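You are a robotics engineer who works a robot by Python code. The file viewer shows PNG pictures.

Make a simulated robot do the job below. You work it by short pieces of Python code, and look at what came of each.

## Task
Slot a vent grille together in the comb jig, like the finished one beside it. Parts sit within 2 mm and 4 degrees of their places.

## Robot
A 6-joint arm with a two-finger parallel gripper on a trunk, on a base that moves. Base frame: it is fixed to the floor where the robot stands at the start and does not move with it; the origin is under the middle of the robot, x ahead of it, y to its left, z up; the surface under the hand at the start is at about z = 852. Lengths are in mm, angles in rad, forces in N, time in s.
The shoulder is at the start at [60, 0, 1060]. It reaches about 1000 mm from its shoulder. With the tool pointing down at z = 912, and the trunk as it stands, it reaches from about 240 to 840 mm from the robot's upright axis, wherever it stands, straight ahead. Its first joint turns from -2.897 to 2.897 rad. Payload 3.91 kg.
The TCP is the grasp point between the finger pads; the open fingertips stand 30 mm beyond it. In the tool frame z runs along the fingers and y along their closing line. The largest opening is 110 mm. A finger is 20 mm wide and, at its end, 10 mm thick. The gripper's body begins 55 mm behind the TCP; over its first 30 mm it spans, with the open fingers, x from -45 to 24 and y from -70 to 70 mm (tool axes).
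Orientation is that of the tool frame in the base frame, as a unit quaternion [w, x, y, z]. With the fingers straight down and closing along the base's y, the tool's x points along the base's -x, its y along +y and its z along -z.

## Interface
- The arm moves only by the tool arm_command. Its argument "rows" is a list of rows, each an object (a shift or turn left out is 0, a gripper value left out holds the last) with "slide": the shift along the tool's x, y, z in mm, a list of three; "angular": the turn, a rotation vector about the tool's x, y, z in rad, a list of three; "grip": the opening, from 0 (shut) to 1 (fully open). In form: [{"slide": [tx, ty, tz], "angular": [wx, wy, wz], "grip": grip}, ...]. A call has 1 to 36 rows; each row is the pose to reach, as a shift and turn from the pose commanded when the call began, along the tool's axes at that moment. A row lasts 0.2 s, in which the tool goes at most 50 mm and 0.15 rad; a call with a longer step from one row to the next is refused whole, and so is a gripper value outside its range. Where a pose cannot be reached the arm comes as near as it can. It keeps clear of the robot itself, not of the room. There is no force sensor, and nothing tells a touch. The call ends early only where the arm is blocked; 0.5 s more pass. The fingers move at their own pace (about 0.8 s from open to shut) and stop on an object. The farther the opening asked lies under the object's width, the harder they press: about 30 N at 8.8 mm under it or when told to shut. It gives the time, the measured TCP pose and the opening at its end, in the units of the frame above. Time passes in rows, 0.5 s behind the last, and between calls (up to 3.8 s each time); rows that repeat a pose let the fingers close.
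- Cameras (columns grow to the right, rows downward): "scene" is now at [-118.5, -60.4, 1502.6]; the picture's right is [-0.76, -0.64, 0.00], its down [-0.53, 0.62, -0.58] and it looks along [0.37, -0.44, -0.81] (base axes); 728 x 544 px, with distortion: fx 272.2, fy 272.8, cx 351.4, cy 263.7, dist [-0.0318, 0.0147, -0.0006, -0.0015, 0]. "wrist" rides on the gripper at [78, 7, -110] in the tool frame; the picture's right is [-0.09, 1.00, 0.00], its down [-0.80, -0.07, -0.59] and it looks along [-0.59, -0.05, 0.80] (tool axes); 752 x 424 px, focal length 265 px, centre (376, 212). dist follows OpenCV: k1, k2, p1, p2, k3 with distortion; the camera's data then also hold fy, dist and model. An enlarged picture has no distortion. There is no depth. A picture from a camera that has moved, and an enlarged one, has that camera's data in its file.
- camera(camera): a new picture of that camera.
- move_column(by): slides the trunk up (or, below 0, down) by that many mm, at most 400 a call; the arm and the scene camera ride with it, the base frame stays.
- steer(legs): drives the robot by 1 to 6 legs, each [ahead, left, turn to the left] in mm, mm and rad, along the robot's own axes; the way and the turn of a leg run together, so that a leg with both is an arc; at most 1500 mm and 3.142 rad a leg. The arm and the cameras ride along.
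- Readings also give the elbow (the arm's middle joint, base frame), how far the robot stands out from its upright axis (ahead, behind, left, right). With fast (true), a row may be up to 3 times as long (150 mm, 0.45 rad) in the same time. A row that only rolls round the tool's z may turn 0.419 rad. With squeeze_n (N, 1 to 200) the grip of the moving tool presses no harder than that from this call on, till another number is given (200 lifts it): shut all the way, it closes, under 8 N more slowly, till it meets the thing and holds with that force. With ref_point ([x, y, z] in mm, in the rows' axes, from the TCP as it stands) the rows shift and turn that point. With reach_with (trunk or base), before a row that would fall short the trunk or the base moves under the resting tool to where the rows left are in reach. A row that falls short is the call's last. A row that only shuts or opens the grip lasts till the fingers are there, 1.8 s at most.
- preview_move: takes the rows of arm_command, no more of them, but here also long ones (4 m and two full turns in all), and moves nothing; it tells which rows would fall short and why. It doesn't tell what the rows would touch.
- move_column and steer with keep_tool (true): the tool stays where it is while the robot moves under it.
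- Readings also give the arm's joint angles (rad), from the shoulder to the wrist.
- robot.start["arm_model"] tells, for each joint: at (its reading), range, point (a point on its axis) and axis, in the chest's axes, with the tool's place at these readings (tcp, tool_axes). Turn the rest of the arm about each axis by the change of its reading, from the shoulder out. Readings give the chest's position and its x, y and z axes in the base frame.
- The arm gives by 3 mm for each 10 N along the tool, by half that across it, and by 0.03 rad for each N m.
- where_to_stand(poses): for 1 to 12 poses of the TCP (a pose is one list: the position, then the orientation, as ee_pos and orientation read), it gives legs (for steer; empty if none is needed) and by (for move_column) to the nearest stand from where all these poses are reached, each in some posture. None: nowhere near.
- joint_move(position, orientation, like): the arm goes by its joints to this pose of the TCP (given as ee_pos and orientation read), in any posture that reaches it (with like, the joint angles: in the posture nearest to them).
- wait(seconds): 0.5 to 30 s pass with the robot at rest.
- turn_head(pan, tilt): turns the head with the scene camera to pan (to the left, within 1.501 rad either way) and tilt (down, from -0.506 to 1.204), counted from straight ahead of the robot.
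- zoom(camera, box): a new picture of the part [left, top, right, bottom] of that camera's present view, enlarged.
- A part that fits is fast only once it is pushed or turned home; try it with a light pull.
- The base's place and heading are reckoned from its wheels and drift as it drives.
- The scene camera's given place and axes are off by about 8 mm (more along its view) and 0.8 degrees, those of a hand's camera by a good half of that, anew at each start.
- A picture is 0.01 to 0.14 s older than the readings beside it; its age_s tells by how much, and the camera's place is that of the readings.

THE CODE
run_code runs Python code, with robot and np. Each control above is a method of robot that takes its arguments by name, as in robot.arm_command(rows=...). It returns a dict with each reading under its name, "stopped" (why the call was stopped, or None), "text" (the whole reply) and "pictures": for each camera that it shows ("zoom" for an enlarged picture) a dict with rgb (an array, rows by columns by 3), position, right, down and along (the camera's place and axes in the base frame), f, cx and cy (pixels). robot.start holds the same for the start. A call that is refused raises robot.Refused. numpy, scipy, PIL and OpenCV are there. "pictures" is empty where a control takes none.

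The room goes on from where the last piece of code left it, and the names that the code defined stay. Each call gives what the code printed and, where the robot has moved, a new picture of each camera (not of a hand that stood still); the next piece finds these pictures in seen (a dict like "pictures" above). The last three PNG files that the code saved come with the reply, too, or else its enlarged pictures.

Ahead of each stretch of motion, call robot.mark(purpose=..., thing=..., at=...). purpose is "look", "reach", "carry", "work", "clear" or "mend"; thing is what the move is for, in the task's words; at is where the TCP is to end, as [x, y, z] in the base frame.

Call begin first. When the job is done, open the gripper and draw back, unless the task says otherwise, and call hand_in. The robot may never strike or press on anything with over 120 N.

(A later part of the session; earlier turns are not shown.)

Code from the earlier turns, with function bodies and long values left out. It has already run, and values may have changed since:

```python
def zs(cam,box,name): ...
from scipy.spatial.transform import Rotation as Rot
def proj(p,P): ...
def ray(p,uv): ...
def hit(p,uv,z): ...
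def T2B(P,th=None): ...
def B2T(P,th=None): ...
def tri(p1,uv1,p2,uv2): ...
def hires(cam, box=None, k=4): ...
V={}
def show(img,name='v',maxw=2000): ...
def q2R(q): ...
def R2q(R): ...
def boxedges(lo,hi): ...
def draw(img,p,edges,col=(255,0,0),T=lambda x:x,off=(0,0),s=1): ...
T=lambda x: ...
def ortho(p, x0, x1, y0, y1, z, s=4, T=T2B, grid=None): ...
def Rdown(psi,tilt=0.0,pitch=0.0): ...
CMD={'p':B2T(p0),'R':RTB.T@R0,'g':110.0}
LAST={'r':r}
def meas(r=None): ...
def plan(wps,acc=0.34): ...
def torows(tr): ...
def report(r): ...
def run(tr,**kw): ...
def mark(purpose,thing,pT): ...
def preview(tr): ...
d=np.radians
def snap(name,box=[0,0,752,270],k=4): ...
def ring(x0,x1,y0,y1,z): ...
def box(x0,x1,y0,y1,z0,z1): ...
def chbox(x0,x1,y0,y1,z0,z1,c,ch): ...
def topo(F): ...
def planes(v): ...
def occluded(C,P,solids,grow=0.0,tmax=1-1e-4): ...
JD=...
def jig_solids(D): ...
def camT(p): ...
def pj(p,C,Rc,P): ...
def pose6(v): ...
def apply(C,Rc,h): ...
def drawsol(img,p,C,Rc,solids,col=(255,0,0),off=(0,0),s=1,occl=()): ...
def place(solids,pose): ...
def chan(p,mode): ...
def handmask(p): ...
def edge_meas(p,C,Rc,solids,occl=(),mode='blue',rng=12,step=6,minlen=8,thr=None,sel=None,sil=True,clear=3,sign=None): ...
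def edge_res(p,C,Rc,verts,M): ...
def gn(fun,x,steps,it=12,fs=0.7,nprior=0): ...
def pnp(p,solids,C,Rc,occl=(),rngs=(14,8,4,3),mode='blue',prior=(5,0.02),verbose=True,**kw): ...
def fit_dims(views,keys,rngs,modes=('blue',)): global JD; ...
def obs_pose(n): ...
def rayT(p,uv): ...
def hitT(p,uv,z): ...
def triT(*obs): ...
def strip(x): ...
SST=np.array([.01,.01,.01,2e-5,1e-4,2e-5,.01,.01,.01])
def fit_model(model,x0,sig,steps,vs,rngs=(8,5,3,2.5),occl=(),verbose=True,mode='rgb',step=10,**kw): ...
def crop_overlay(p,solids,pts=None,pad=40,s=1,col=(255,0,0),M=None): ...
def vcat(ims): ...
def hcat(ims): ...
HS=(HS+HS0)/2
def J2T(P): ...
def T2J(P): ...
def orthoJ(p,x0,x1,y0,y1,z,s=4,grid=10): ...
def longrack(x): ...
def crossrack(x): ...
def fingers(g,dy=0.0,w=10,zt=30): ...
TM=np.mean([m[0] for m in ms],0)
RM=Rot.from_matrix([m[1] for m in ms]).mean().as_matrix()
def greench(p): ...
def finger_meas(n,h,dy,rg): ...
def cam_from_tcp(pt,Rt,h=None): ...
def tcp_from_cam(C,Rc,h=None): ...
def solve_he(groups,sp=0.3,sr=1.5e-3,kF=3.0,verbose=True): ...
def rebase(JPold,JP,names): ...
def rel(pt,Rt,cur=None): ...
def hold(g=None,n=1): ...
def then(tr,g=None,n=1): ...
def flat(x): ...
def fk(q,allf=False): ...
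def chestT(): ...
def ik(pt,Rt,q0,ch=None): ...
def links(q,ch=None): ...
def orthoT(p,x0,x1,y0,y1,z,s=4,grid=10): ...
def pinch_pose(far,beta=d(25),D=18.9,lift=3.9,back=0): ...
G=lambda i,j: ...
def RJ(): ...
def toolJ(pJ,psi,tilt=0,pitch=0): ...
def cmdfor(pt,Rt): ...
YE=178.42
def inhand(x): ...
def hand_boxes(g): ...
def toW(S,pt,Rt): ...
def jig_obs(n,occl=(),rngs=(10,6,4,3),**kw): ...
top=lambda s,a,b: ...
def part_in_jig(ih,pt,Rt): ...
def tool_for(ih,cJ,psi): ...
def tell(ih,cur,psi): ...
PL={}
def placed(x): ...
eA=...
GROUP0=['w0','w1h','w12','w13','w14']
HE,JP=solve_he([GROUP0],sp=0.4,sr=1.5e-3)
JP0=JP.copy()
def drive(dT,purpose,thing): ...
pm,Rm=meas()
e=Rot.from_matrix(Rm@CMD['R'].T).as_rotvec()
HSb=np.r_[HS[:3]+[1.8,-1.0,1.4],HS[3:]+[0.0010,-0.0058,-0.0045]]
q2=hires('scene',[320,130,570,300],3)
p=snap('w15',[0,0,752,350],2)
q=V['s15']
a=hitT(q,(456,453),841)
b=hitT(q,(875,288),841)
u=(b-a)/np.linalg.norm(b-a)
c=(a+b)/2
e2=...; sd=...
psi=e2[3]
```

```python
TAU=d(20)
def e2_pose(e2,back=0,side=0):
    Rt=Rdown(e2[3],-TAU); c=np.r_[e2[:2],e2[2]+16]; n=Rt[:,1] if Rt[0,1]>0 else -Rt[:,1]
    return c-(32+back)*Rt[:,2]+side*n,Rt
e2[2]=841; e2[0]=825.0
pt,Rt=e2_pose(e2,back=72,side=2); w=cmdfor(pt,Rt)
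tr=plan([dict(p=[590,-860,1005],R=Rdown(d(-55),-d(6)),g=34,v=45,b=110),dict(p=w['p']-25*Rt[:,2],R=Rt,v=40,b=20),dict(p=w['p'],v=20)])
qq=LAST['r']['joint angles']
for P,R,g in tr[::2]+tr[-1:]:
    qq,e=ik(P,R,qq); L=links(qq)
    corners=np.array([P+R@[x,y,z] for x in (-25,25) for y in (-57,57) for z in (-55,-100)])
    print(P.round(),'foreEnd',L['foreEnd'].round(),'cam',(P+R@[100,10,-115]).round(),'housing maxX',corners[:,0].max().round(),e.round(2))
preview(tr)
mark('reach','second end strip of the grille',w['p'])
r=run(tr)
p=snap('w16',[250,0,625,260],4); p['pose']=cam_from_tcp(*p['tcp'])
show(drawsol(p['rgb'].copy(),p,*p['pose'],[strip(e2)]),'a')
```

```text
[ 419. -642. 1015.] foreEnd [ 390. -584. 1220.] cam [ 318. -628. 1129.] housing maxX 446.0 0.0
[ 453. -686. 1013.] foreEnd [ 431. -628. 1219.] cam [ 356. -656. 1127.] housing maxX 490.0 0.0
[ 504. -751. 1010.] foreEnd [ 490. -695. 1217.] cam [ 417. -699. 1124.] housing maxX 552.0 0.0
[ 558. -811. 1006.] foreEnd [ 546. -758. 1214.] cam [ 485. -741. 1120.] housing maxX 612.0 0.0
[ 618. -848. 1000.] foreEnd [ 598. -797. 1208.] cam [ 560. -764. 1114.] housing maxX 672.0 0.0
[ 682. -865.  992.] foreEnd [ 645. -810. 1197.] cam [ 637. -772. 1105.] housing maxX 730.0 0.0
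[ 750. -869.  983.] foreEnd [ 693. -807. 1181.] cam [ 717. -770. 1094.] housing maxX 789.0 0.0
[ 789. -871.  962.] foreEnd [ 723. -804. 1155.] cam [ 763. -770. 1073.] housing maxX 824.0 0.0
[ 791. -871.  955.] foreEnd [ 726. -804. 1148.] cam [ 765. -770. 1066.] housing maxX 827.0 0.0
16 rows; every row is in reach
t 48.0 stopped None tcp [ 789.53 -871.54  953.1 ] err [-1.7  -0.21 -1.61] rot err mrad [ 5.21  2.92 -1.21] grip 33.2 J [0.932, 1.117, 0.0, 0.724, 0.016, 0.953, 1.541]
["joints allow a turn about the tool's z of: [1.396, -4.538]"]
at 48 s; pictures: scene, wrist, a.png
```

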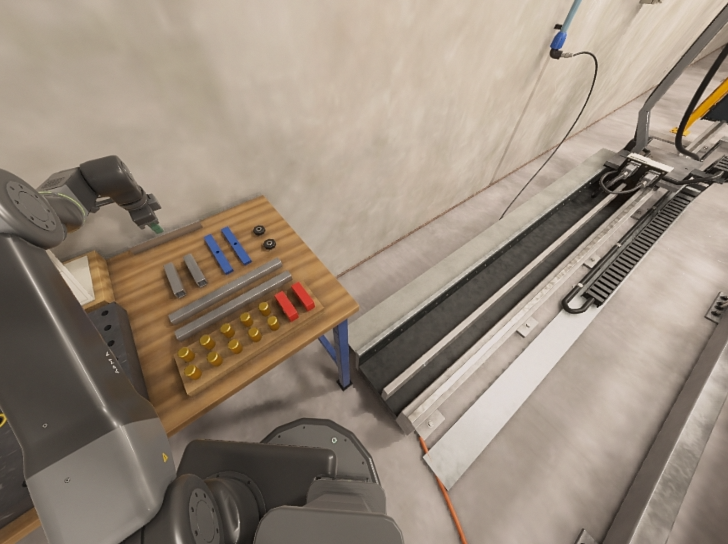

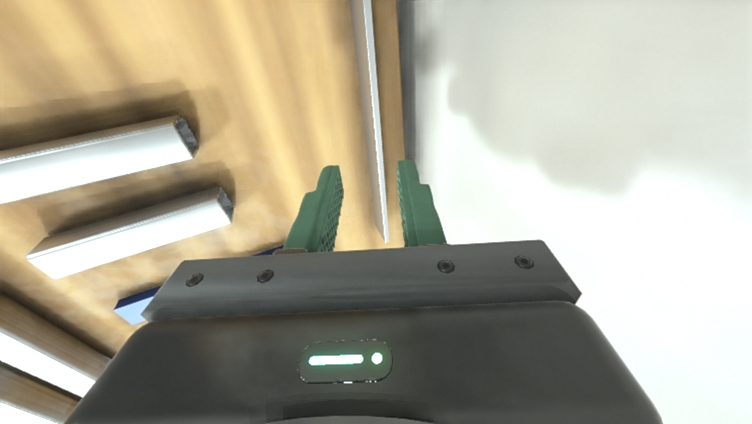

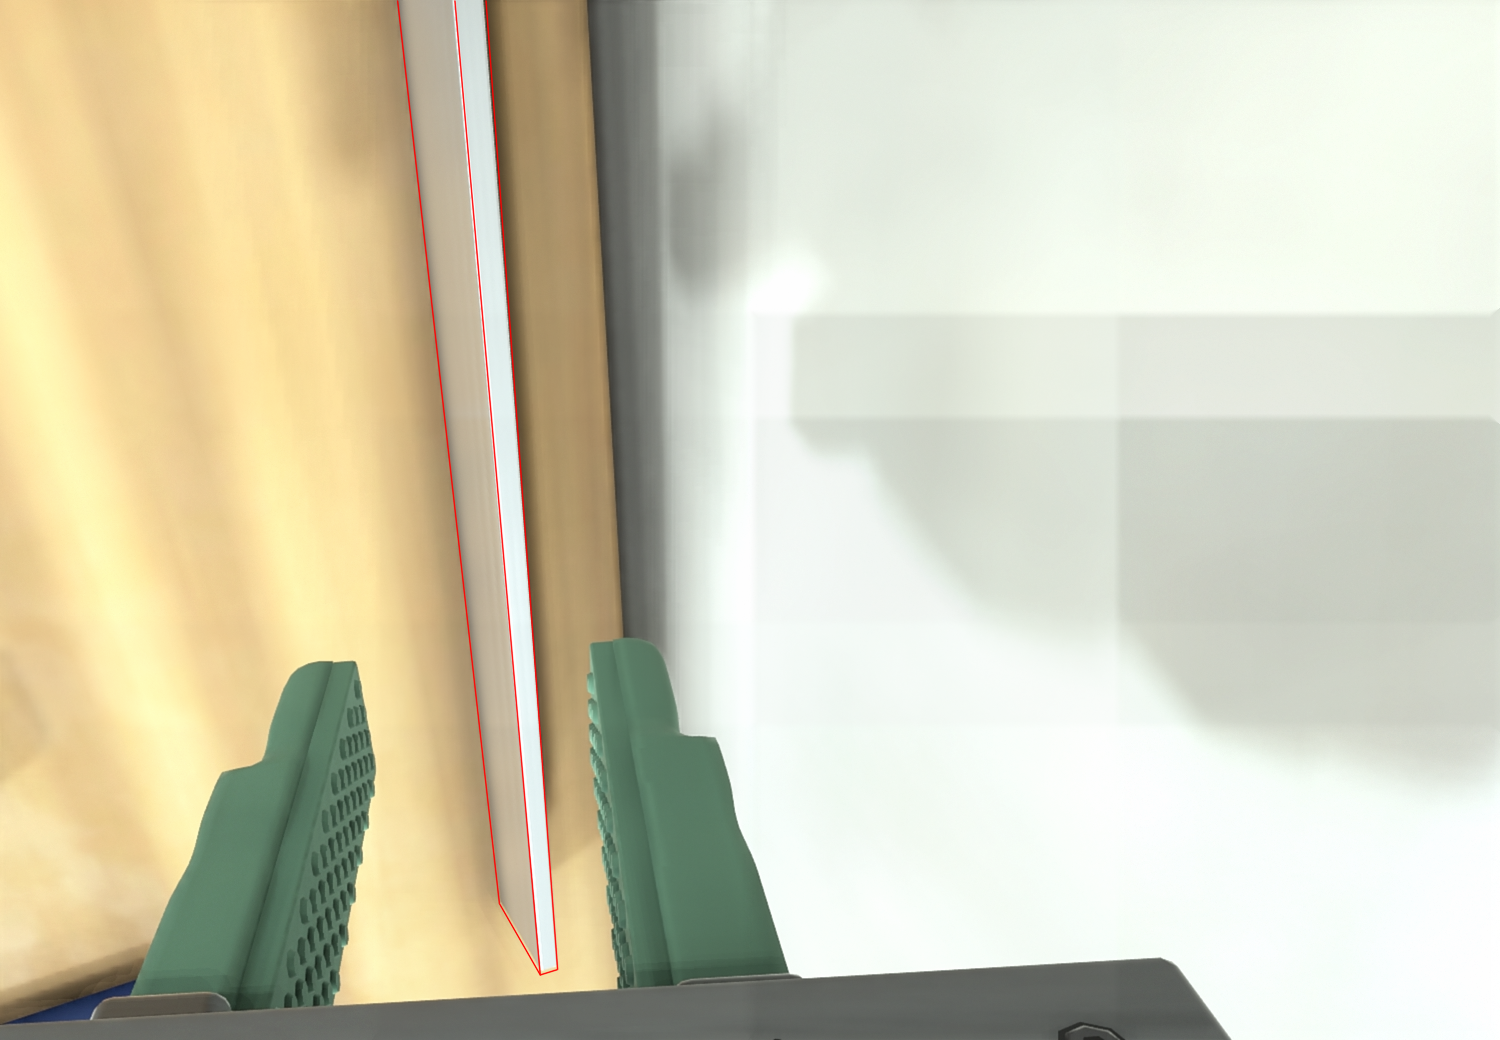

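```python
p=V['w16']
e2b,sd,Ms=fit_model(lambda x:[strip(x)],e2,[5,5,0.3,.05,0,0,0,0,0],SST,[p],rngs=(6,4,3),sil=True,step=4)
print(e2b,np.degrees(e2b[3]),'table edge',hitT(p,(588,5),841),hitT(p,(622,630),841))
pt,Rt=e2_pose(e2b,back=0,side=0.8); w=rel(pt,Rt)
tr=plan([dict(p=w['p']-30*Rt[:,2],R=w['R'],v=16,b=10),dict(p=w['p'],v=8)])
mark('reach','second end strip of the grille',w['p'])
r=run(tr)
p=snap('w17',[280,0,468,260],4); p['pose']=cam_from_tcp(*p['tcp'])
print('tcp-target',p['tcp'][0]-pt)
show(drawsol(p['rgb'].copy(),p,*p['pose'],[strip(e2b)]),'a')
```

```text
n [477] mad 0.34
[ 825.45 -872.31  839.27   -1.61    0.      0.    222.1     4.85   31.9 ] -92.15517463457479 table edge [ 861.16 -787.69  841.  ] [ 860.56 -910.35  841.  ]
t 50.2 stopped None tcp [ 816.65 -870.85  886.1 ] err [-0.32  0.87 -1.12] rot err mrad [ 5.41 -0.66 -3.77] grip 33.2 J [0.927, 1.264, 0.0, 0.614, 0.009, 0.909, 1.546]
["joints allow a turn about the tool's z of: [1.396, -4.538]"]
tcp-target [1.39 1.08 0.49]
at 50 s; pictures: scene, wrist, a.png
```

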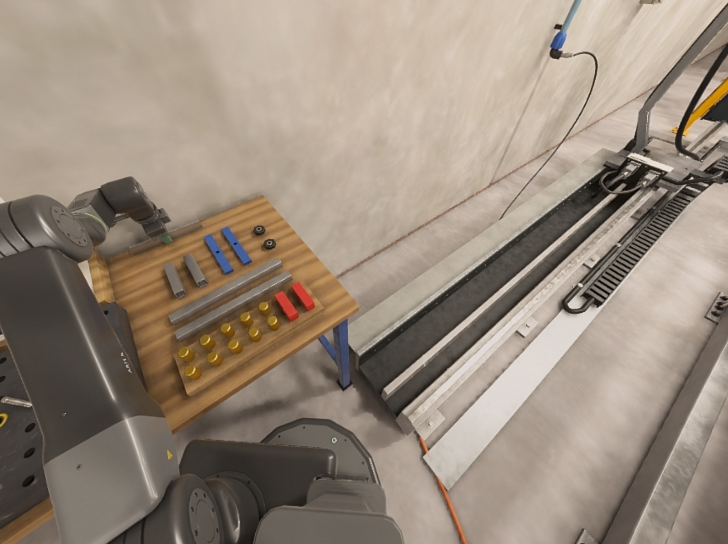

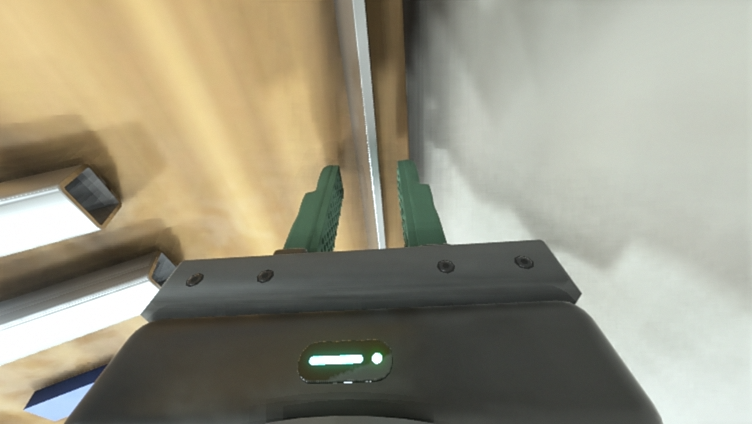

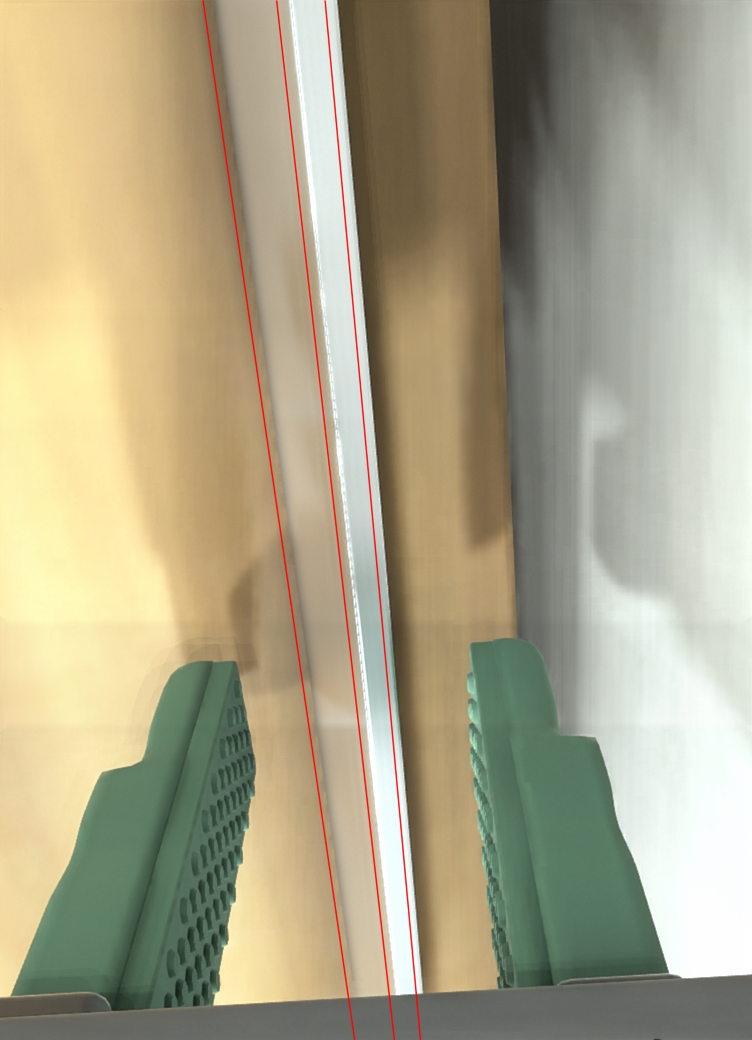

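```python
mark('reach','second end strip of the grille',CMD['p'])
r=run(hold(20,1)+hold(10,1)+hold(0.8,2))
p=snap('w18',[280,0,468,260],4); p['pose']=apply(TM,RM,HE)
show(drawsol(p['rgb'].copy(),p,*p['pose'],[box(-111,111,-2.4,2.4,16,48)]),'a')
```

```text
t 51.6 stopped None tcp [ 816.76 -871.2   886.5 ] err [-0.22  0.53 -0.72] rot err mrad [ 7.48  2.75 -7.28] grip 4.4 J [0.929, 1.265, 0.0, 0.611, 0.009, 0.916, 1.546]
["joints allow a turn about the tool's z of: [1.396, -4.538]"]
at 52 s; pictures: scene, wrist, a.png
```

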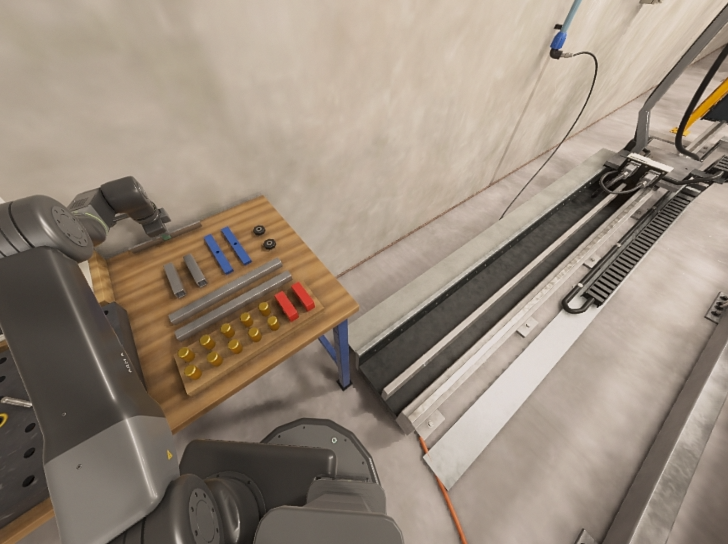

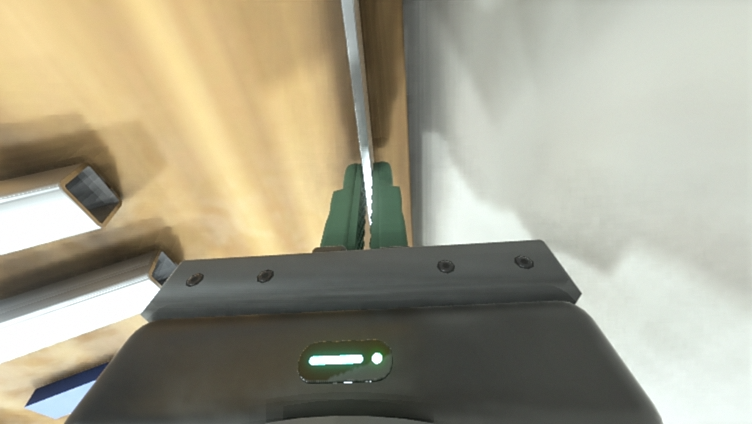

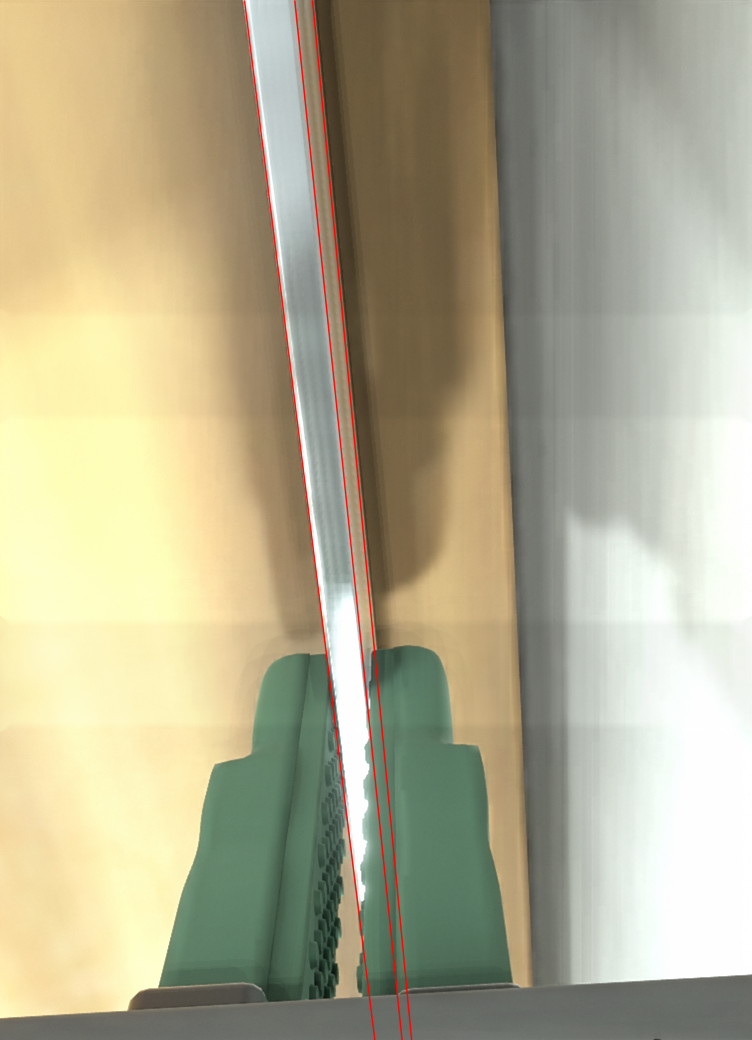

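```python
ax=CMD['R'][:,2]
tr=hold(0,1)+[(P,R,0) for P,R,g in plan([dict(p=CMD['p']-70*ax,v=22,b=40),dict(p=[600,-855,1010],R=Rdown(d(-58),-d(5)),v=45,b=110),dict(p=[415,-620,1018],R=Rdown(0),v=45)])]
for P,R,g in tr[1::2]: print(P.round(),(P+R@[111,0,48]).round(),(P+R@[-111,0,48]).round())
mark('carry','second end strip of the grille',tr[-1][0])
r=run(tr)
```

```text
[ 814. -872.  894.] [ 835. -762.  848.] [ 827. -983.  850.]
[ 799. -871.  932.] [ 818. -761.  886.] [ 812. -982.  887.]
[ 758. -868.  963.] [ 765. -757.  916.] [ 780. -978.  919.]
[ 680. -860.  986.] [ 655. -753.  937.] [ 724. -964.  941.]
[ 609. -835. 1003.] [ 554. -740.  953.] [ 674. -927.  957.]
[ 550. -790. 1012.] [ 470. -713.  963.] [ 635. -862.  965.]
[ 500. -728. 1014.] [ 403. -677.  965.] [ 601. -777.  968.]
[ 451. -666. 1016.] [ 343. -644.  968.] [ 561. -688.  969.]
[ 419. -625. 1018.] [ 308. -623.  970.] [ 530. -628.  970.]
t 56.0 stopped None tcp [ 414.65 -619.97 1019.7 ] err [-0.35  0.03  1.7 ] rot err mrad [ 7.26  3.38 -0.8 ] grip 4.4 J [0.368, 0.44, 0.0, 1.73, 0.009, 0.97, 0.49]
["joints allow a turn about the tool's z of: [2.443, -3.491]"]
at 56 s; pictures: scene, wrist
```

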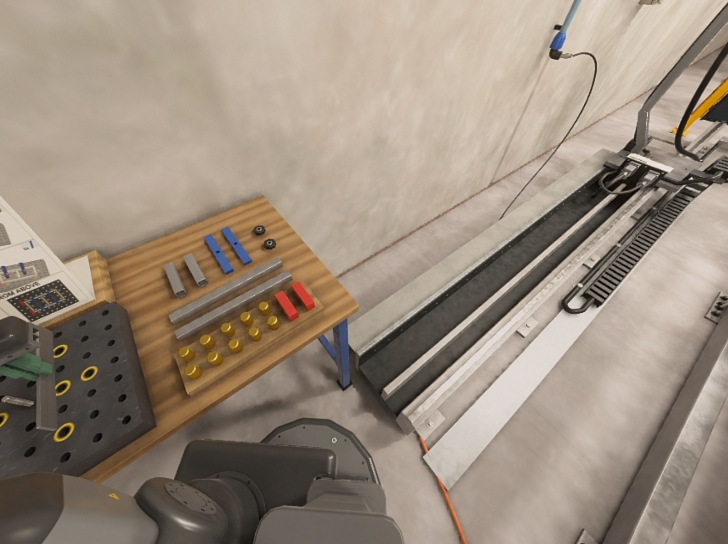

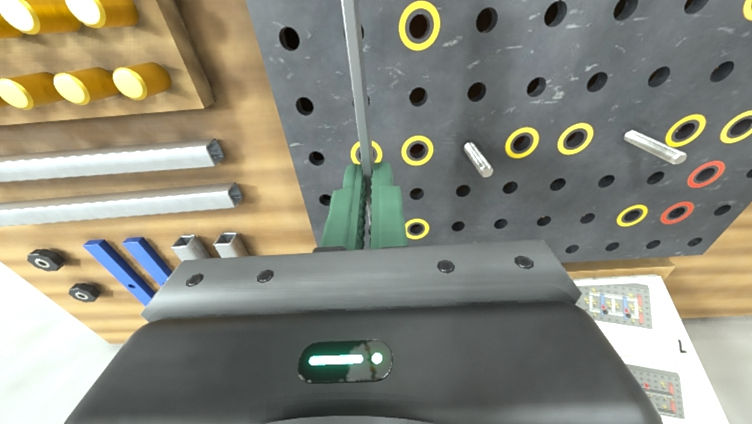

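```python
mark('look','comb jig',CMD['p'])
rh=robot.turn_head(pan=-0.55,tilt=0.95)
r=drive([34,1135],'carry','second end strip of the grille')
pm,Rm=meas(); e=Rot.from_matrix(Rm@CMD['R'].T).as_rotvec()
CMD['p']=pm-[-0.2,0,1.3]; CMD['R']=Rot.from_rotvec([0,0,e[2]+0.0008]).as_matrix()@CMD['R']
p=snap('w19',[0,0,752,300],4); p['pose']=cam_from_tcp(*p['tcp'])
show(drawsol(p['rgb'].copy(),p,*p['pose'],place(jig_solids(JD),JP)),'a',1990)
```

```text
t: 63.5
ee_pos: [684.2, -8.1, 1019.4]
orientation: [0.001, 0.419, 0.908, 0.004]
grip_width: 4.4
joint angles: [0.368, 0.44, 0.0, 1.733, 0.007, 0.969, 0.494]
elbow: [454.9, 150.4, 1472.6]
trunk travel left (down, up): [-475.0, 65.0]
robot x, y, heading: [265.2, 201.9, 0.002]
stands out: [495.0, 280.0, 280.0, 280.0]
chest position: [266.5, 196.7, 1060.3]
chest axes: [[1.0, 0.0016, -0.0005], [-0.0016, 1.0, 0.0008], [0.0005, -0.0008, 1.0]]
head pan, tilt: [-0.552, 0.948]
base at [ 16.36 332.91   0.  ]
t 63.5 stopped None tcp [ 446.86  518.18 1019.4 ] err [-0.89  1.58  1.4 ] rot err mrad [8.09 1.58 1.32] grip 4.4 J [0.368, 0.44, 0.0, 1.733, 0.007, 0.969, 0.494]
at 63 s; pictures: scene, wrist, a.png
```

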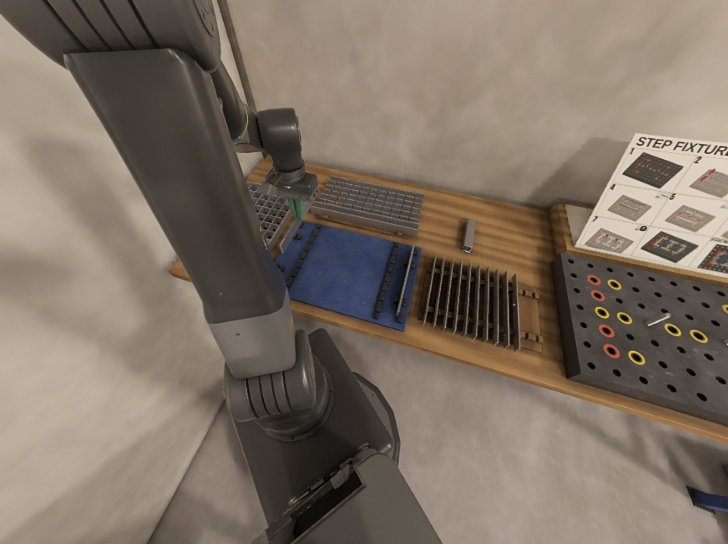

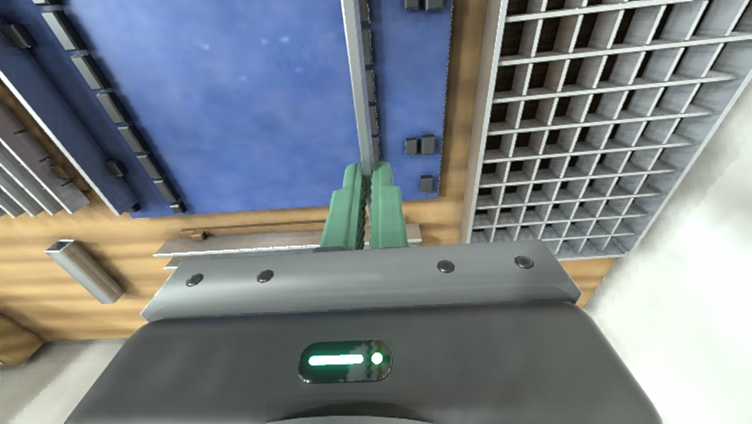

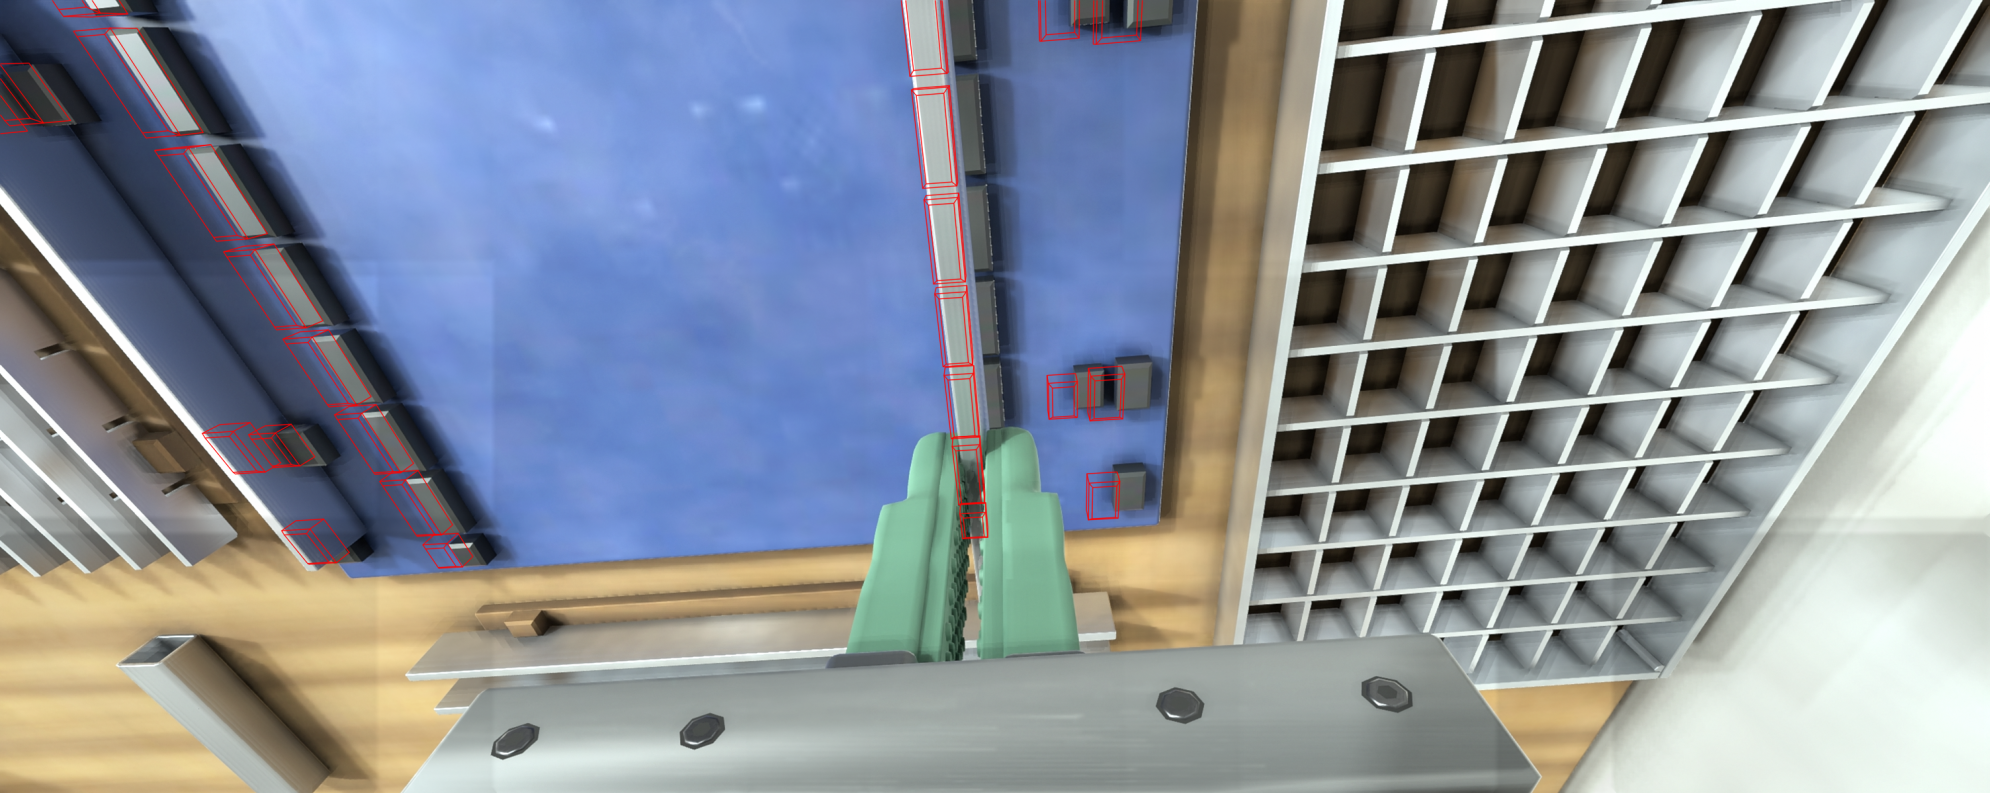

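```python
JP=JP0+[-2.5,12,0,0,0,0.012]
p=V['w19']; ih=np.array([0,0.15,16.5,0,0,0,222.1,4.9,31.9]); pt,Rt=p['tcp']
def world_occl(): return [placed(x) for x in PL.values()]
M=jig_obs('w19',occl=toW([inhand(ih)],pt,Rt)+world_occl(),rngs=(16,12,8,5,3),prior=(8,0.03))
GROUP1=['w19']; JPold=JP.copy()
HE,JP=solve_he([GROUP0,GROUP1],sp=0.4,sr=1.5e-3)
M=jig_obs('w19',occl=toW([inhand(ih)],pt,Rt)+world_occl(),rngs=(5,3))
q=hires('scene',[235,160,430,335],6); V['s19']=q; C,Rc=apply(*camT(q),HSb)
occ=toW(hand_boxes(4.5)+[inhand(ih)],*p['true'])+world_occl()
h,cov,Ms=pnp(q,place(jig_solids(JD),JP),C,Rc,occ,rngs=(14,10,6,4,3),prior=(3,0.004)); q['pose']=apply(C,Rc,h)
show(drawsol(q['rgb'].copy(),q,*q['pose'],place(jig_solids(JD),JP)+toW([inhand(ih)],*p['true'])),'a')
show(hcat([orthoJ(p,-110,320,205,470,13,4),orthoJ(q,-110,320,205,440,13,4)]),'b')
```

```text
pnp n 656 mad 0.34 h [ 0.88 -0.75 -1.55] [0.12 1.63 1.05] sd [0.13 0.12 0.1  0.35 0.37 0.24]
 true-read [-1.45  1.22  0.77] [ 1.94 -0.02  0.14]
HE [ 3.7  -0.35 -3.72 -5.83  1.82 -6.9 ] JP [423.05 378.93 852.85   1.27  -0.56  -9.21 421.96 389.44 852.27  -0.39  -0.33   2.65] 
sd [0.21 0.28 0.37 1.03 1.06 1.16 0.4  0.27 0.47 0.89 0.98 1.4  0.56 0.49 0.57 1.32 1.37 2.  ]
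  true-read w0 [-0.15  0.45 -0.08 -0.53 -0.75 -0.85]
  true-read w1h [ 0.29  0.02 -0.05 -0.72 -0.98 -0.53]
  true-read w12 [-0.33 -0.34  0.08 -0.28 -0.45  1.21]
  true-read w13 [-0.45  0.06  0.67 -0.56  0.8   1.7 ]
  true-read w14 [ 0.64 -0.19 -0.65  2.14  0.54 -1.6 ]
  true-read w19 [ 0.    0.   -0.01  0.24  0.18 -0.  ]
pnp n 653 mad 0.34 h [-0.03  0.03  0.  ] [0.2  0.2  0.15] sd [0.13 0.12 0.1  0.35 0.37 0.24]
 true-read [-0. -0. -0.] [0.27 0.18 0.  ]
pnp n 344 mad 0.23 h [-0.99  1.12  1.93] [2.37 0.54 0.73] sd [0.72 0.87 0.25 1.11 0.89 0.45]
at 63 s; pictures: a.png, b.png
```

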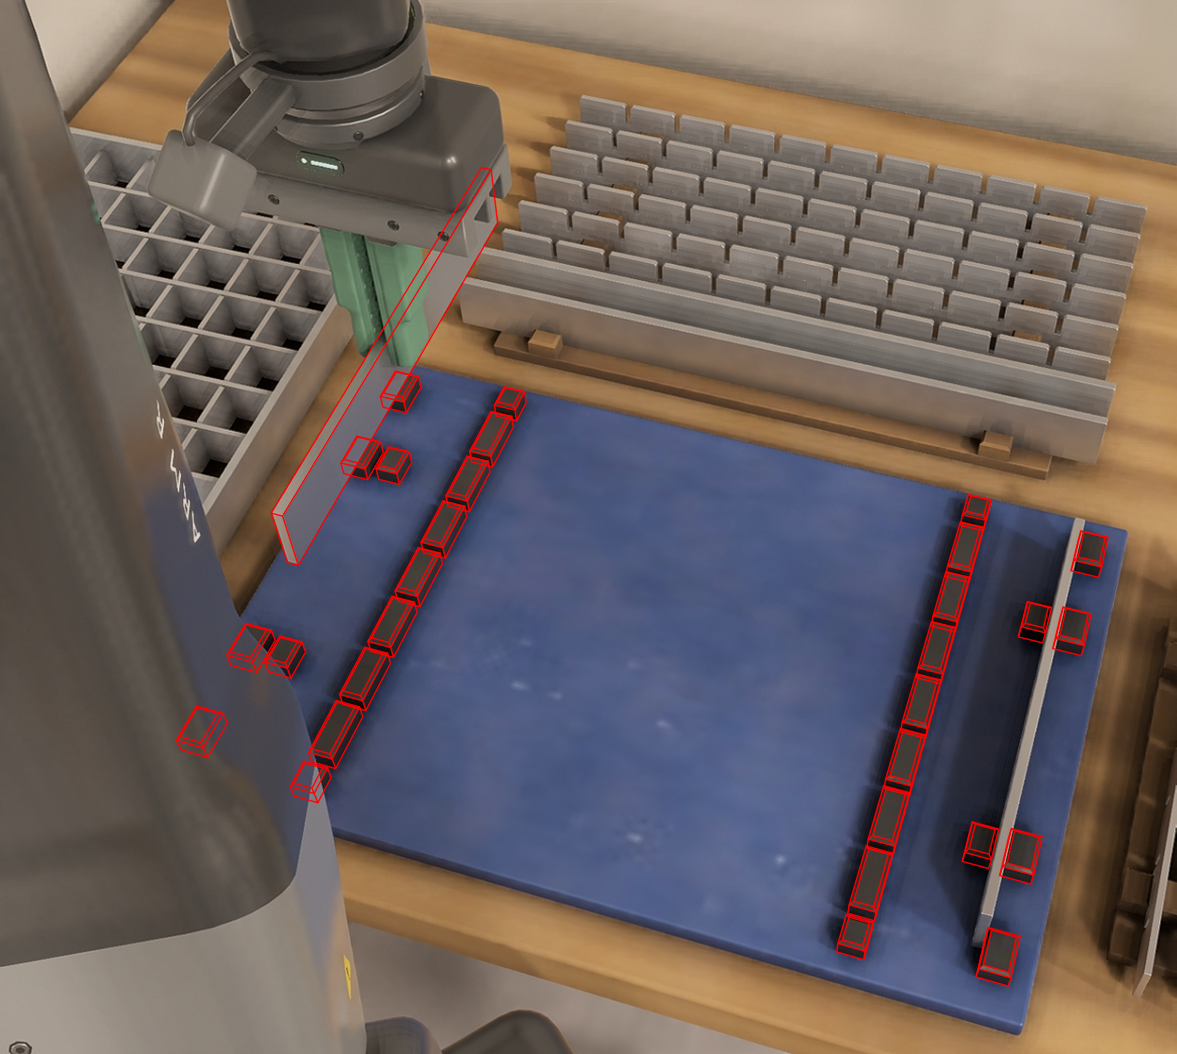

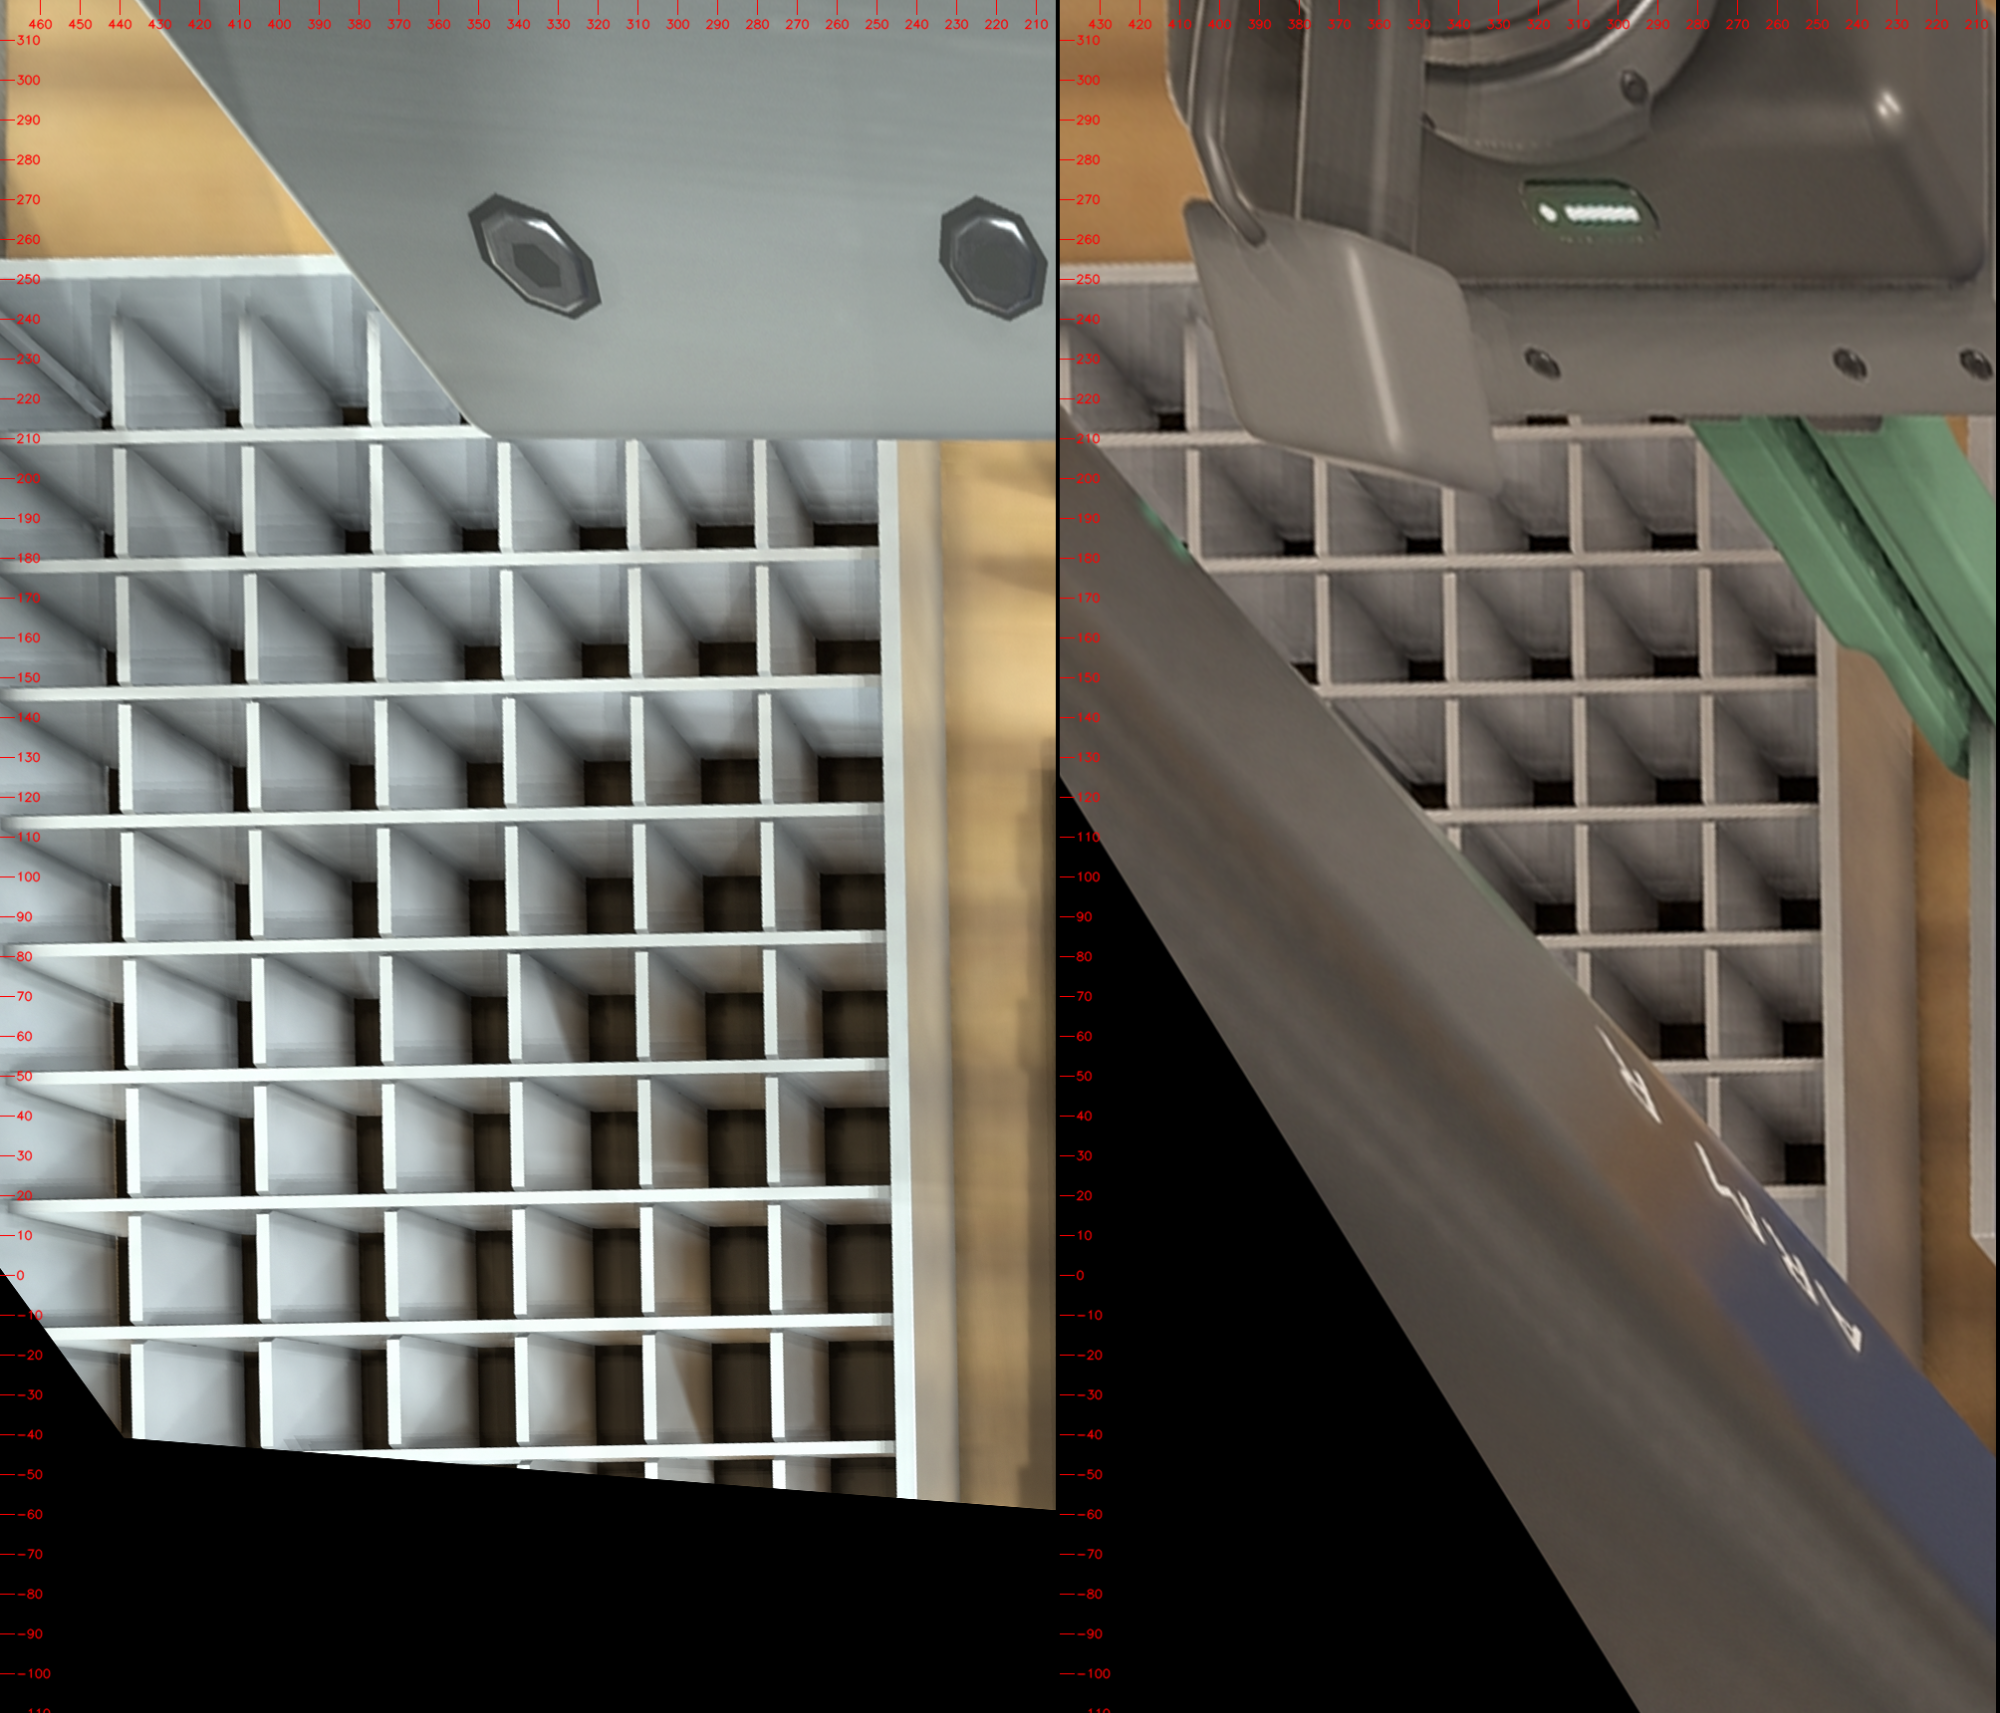

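```python
p=V['w19']; q=V['s19']; pt,Rt=p['true']
ih,sd,Mi=fit_model(lambda x:toW([inhand(x)],pt,Rt),ih,[0,2,0,.02,0,0,0,.5,0],SST,[p],rngs=(8,4,3),sel=top,step=4,mode='lum')
ih,sd,Mq=fit_model(lambda x:toW([inhand(x)],pt,Rt),ih,[3,0,3,0,0,.03,0.3,0,0],SST,[q],rngs=(8,5,3),step=3,sil=True,occl=toW(hand_boxes(4.5),pt,Rt))
print(ih,ih[3:6]*1e3,sd)
w=rel(*tool_for(ih,[0,YE,14],0),p['true'])
tr=plan([dict(p=w['p']+[0,0,25],R=w['R'],v=35,b=20),dict(p=w['p'],v=12)])
mark('carry','second end strip of the grille',w['p'])
r=run(tr)
def scene_view(name,box,occ,prior=(2,0.002),rngs=(10,6,4,3),solids=None):
    q=hires('scene',box,6); V[name]=q; C,Rc=apply(*camT(q),HSc)
    h,cov,Ms=pnp(q,place(jig_solids(JD),JP),C,Rc,occ,rngs=rngs,prior=prior); q['pose']=apply(C,Rc,h); return q
C,Rc=camT(q); C2,R2=q['pose']; HSc=np.r_[Rc.T@(C2-C),Rot.from_matrix(Rc.T@R2).as_rotvec()]
p=snap('w20',[0,0,560,250],4); pt,Rt=p['tcp']
M=jig_obs('w20',occl=toW([inhand(ih)],pt,Rt)+world_occl()); pt,Rt=p['true']
ihb,sd,Mi=fit_model(lambda x:toW([inhand(x)],pt,Rt),ih,[0,2,0,.02,0,0,0,.5,0],SST,[p],rngs=(8,4,3),sel=top,step=4,mode='lum')
q=scene_view('s20',[265,190,430,335],toW(hand_boxes(4.5)+[inhand(ih)],pt,Rt)+world_occl())
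tell(ihb,p['true'],0)
show(hcat([crop_overlay(p,toW([inhand(ihb)],pt,Rt)+place(jig_solids(JD),JP),pts=J2T([[-90,200,0],[-90,115,0],[40,178,0]]),s=1.2),crop_overlay(q,toW([inhand(ihb)],pt,Rt)+place(jig_solids(JD),JP),pts=J2T([[-130,200,0],[-130,115,0],[130,200,50],[130,120,50]]),s=2)]),'a')
```

```text
n [344] mad 0.09
n [178] mad 0.37
[ -0.2    0.13  16.01  -0.     0.    -0.   222.1    4.92  31.9 ] [-2.05  0.   -1.36] [0.22 0.   0.11 0.   0.   0.   0.3  0.   0.  ]
t 65.1 stopped None tcp [420.97 567.69 914.1 ] err [-0.53 -0.06  1.29] rot err mrad [ 6.23  6.12 -2.23] grip 4.4 J [0.227, 0.646, 0.0, 1.824, 0.002, 0.675, 0.646]
["joints allow a turn about the tool's z of: [2.269, -3.665]"]
pnp n 383 mad 0.25 h [1.71 0.46 0.01] [-0.71  0.15  2.66] sd [0.06 0.13 0.09 0.74 0.36 0.21]
 true-read [0.59 1.7  0.31] [ 1.64 -0.86 -2.04]
n [361] mad 0.08
pnp n 348 mad 0.22 h [-0.78 -0.04 -0.4 ] [-0.06  0.94 -0.17] sd [0.64 0.76 0.23 0.98 0.79 0.43]
 strip at [  0.1  180.07  14.3 ] rot mrad [-0.48  3.56 -3.28]
at 65 s; pictures: scene, wrist, a.png
```

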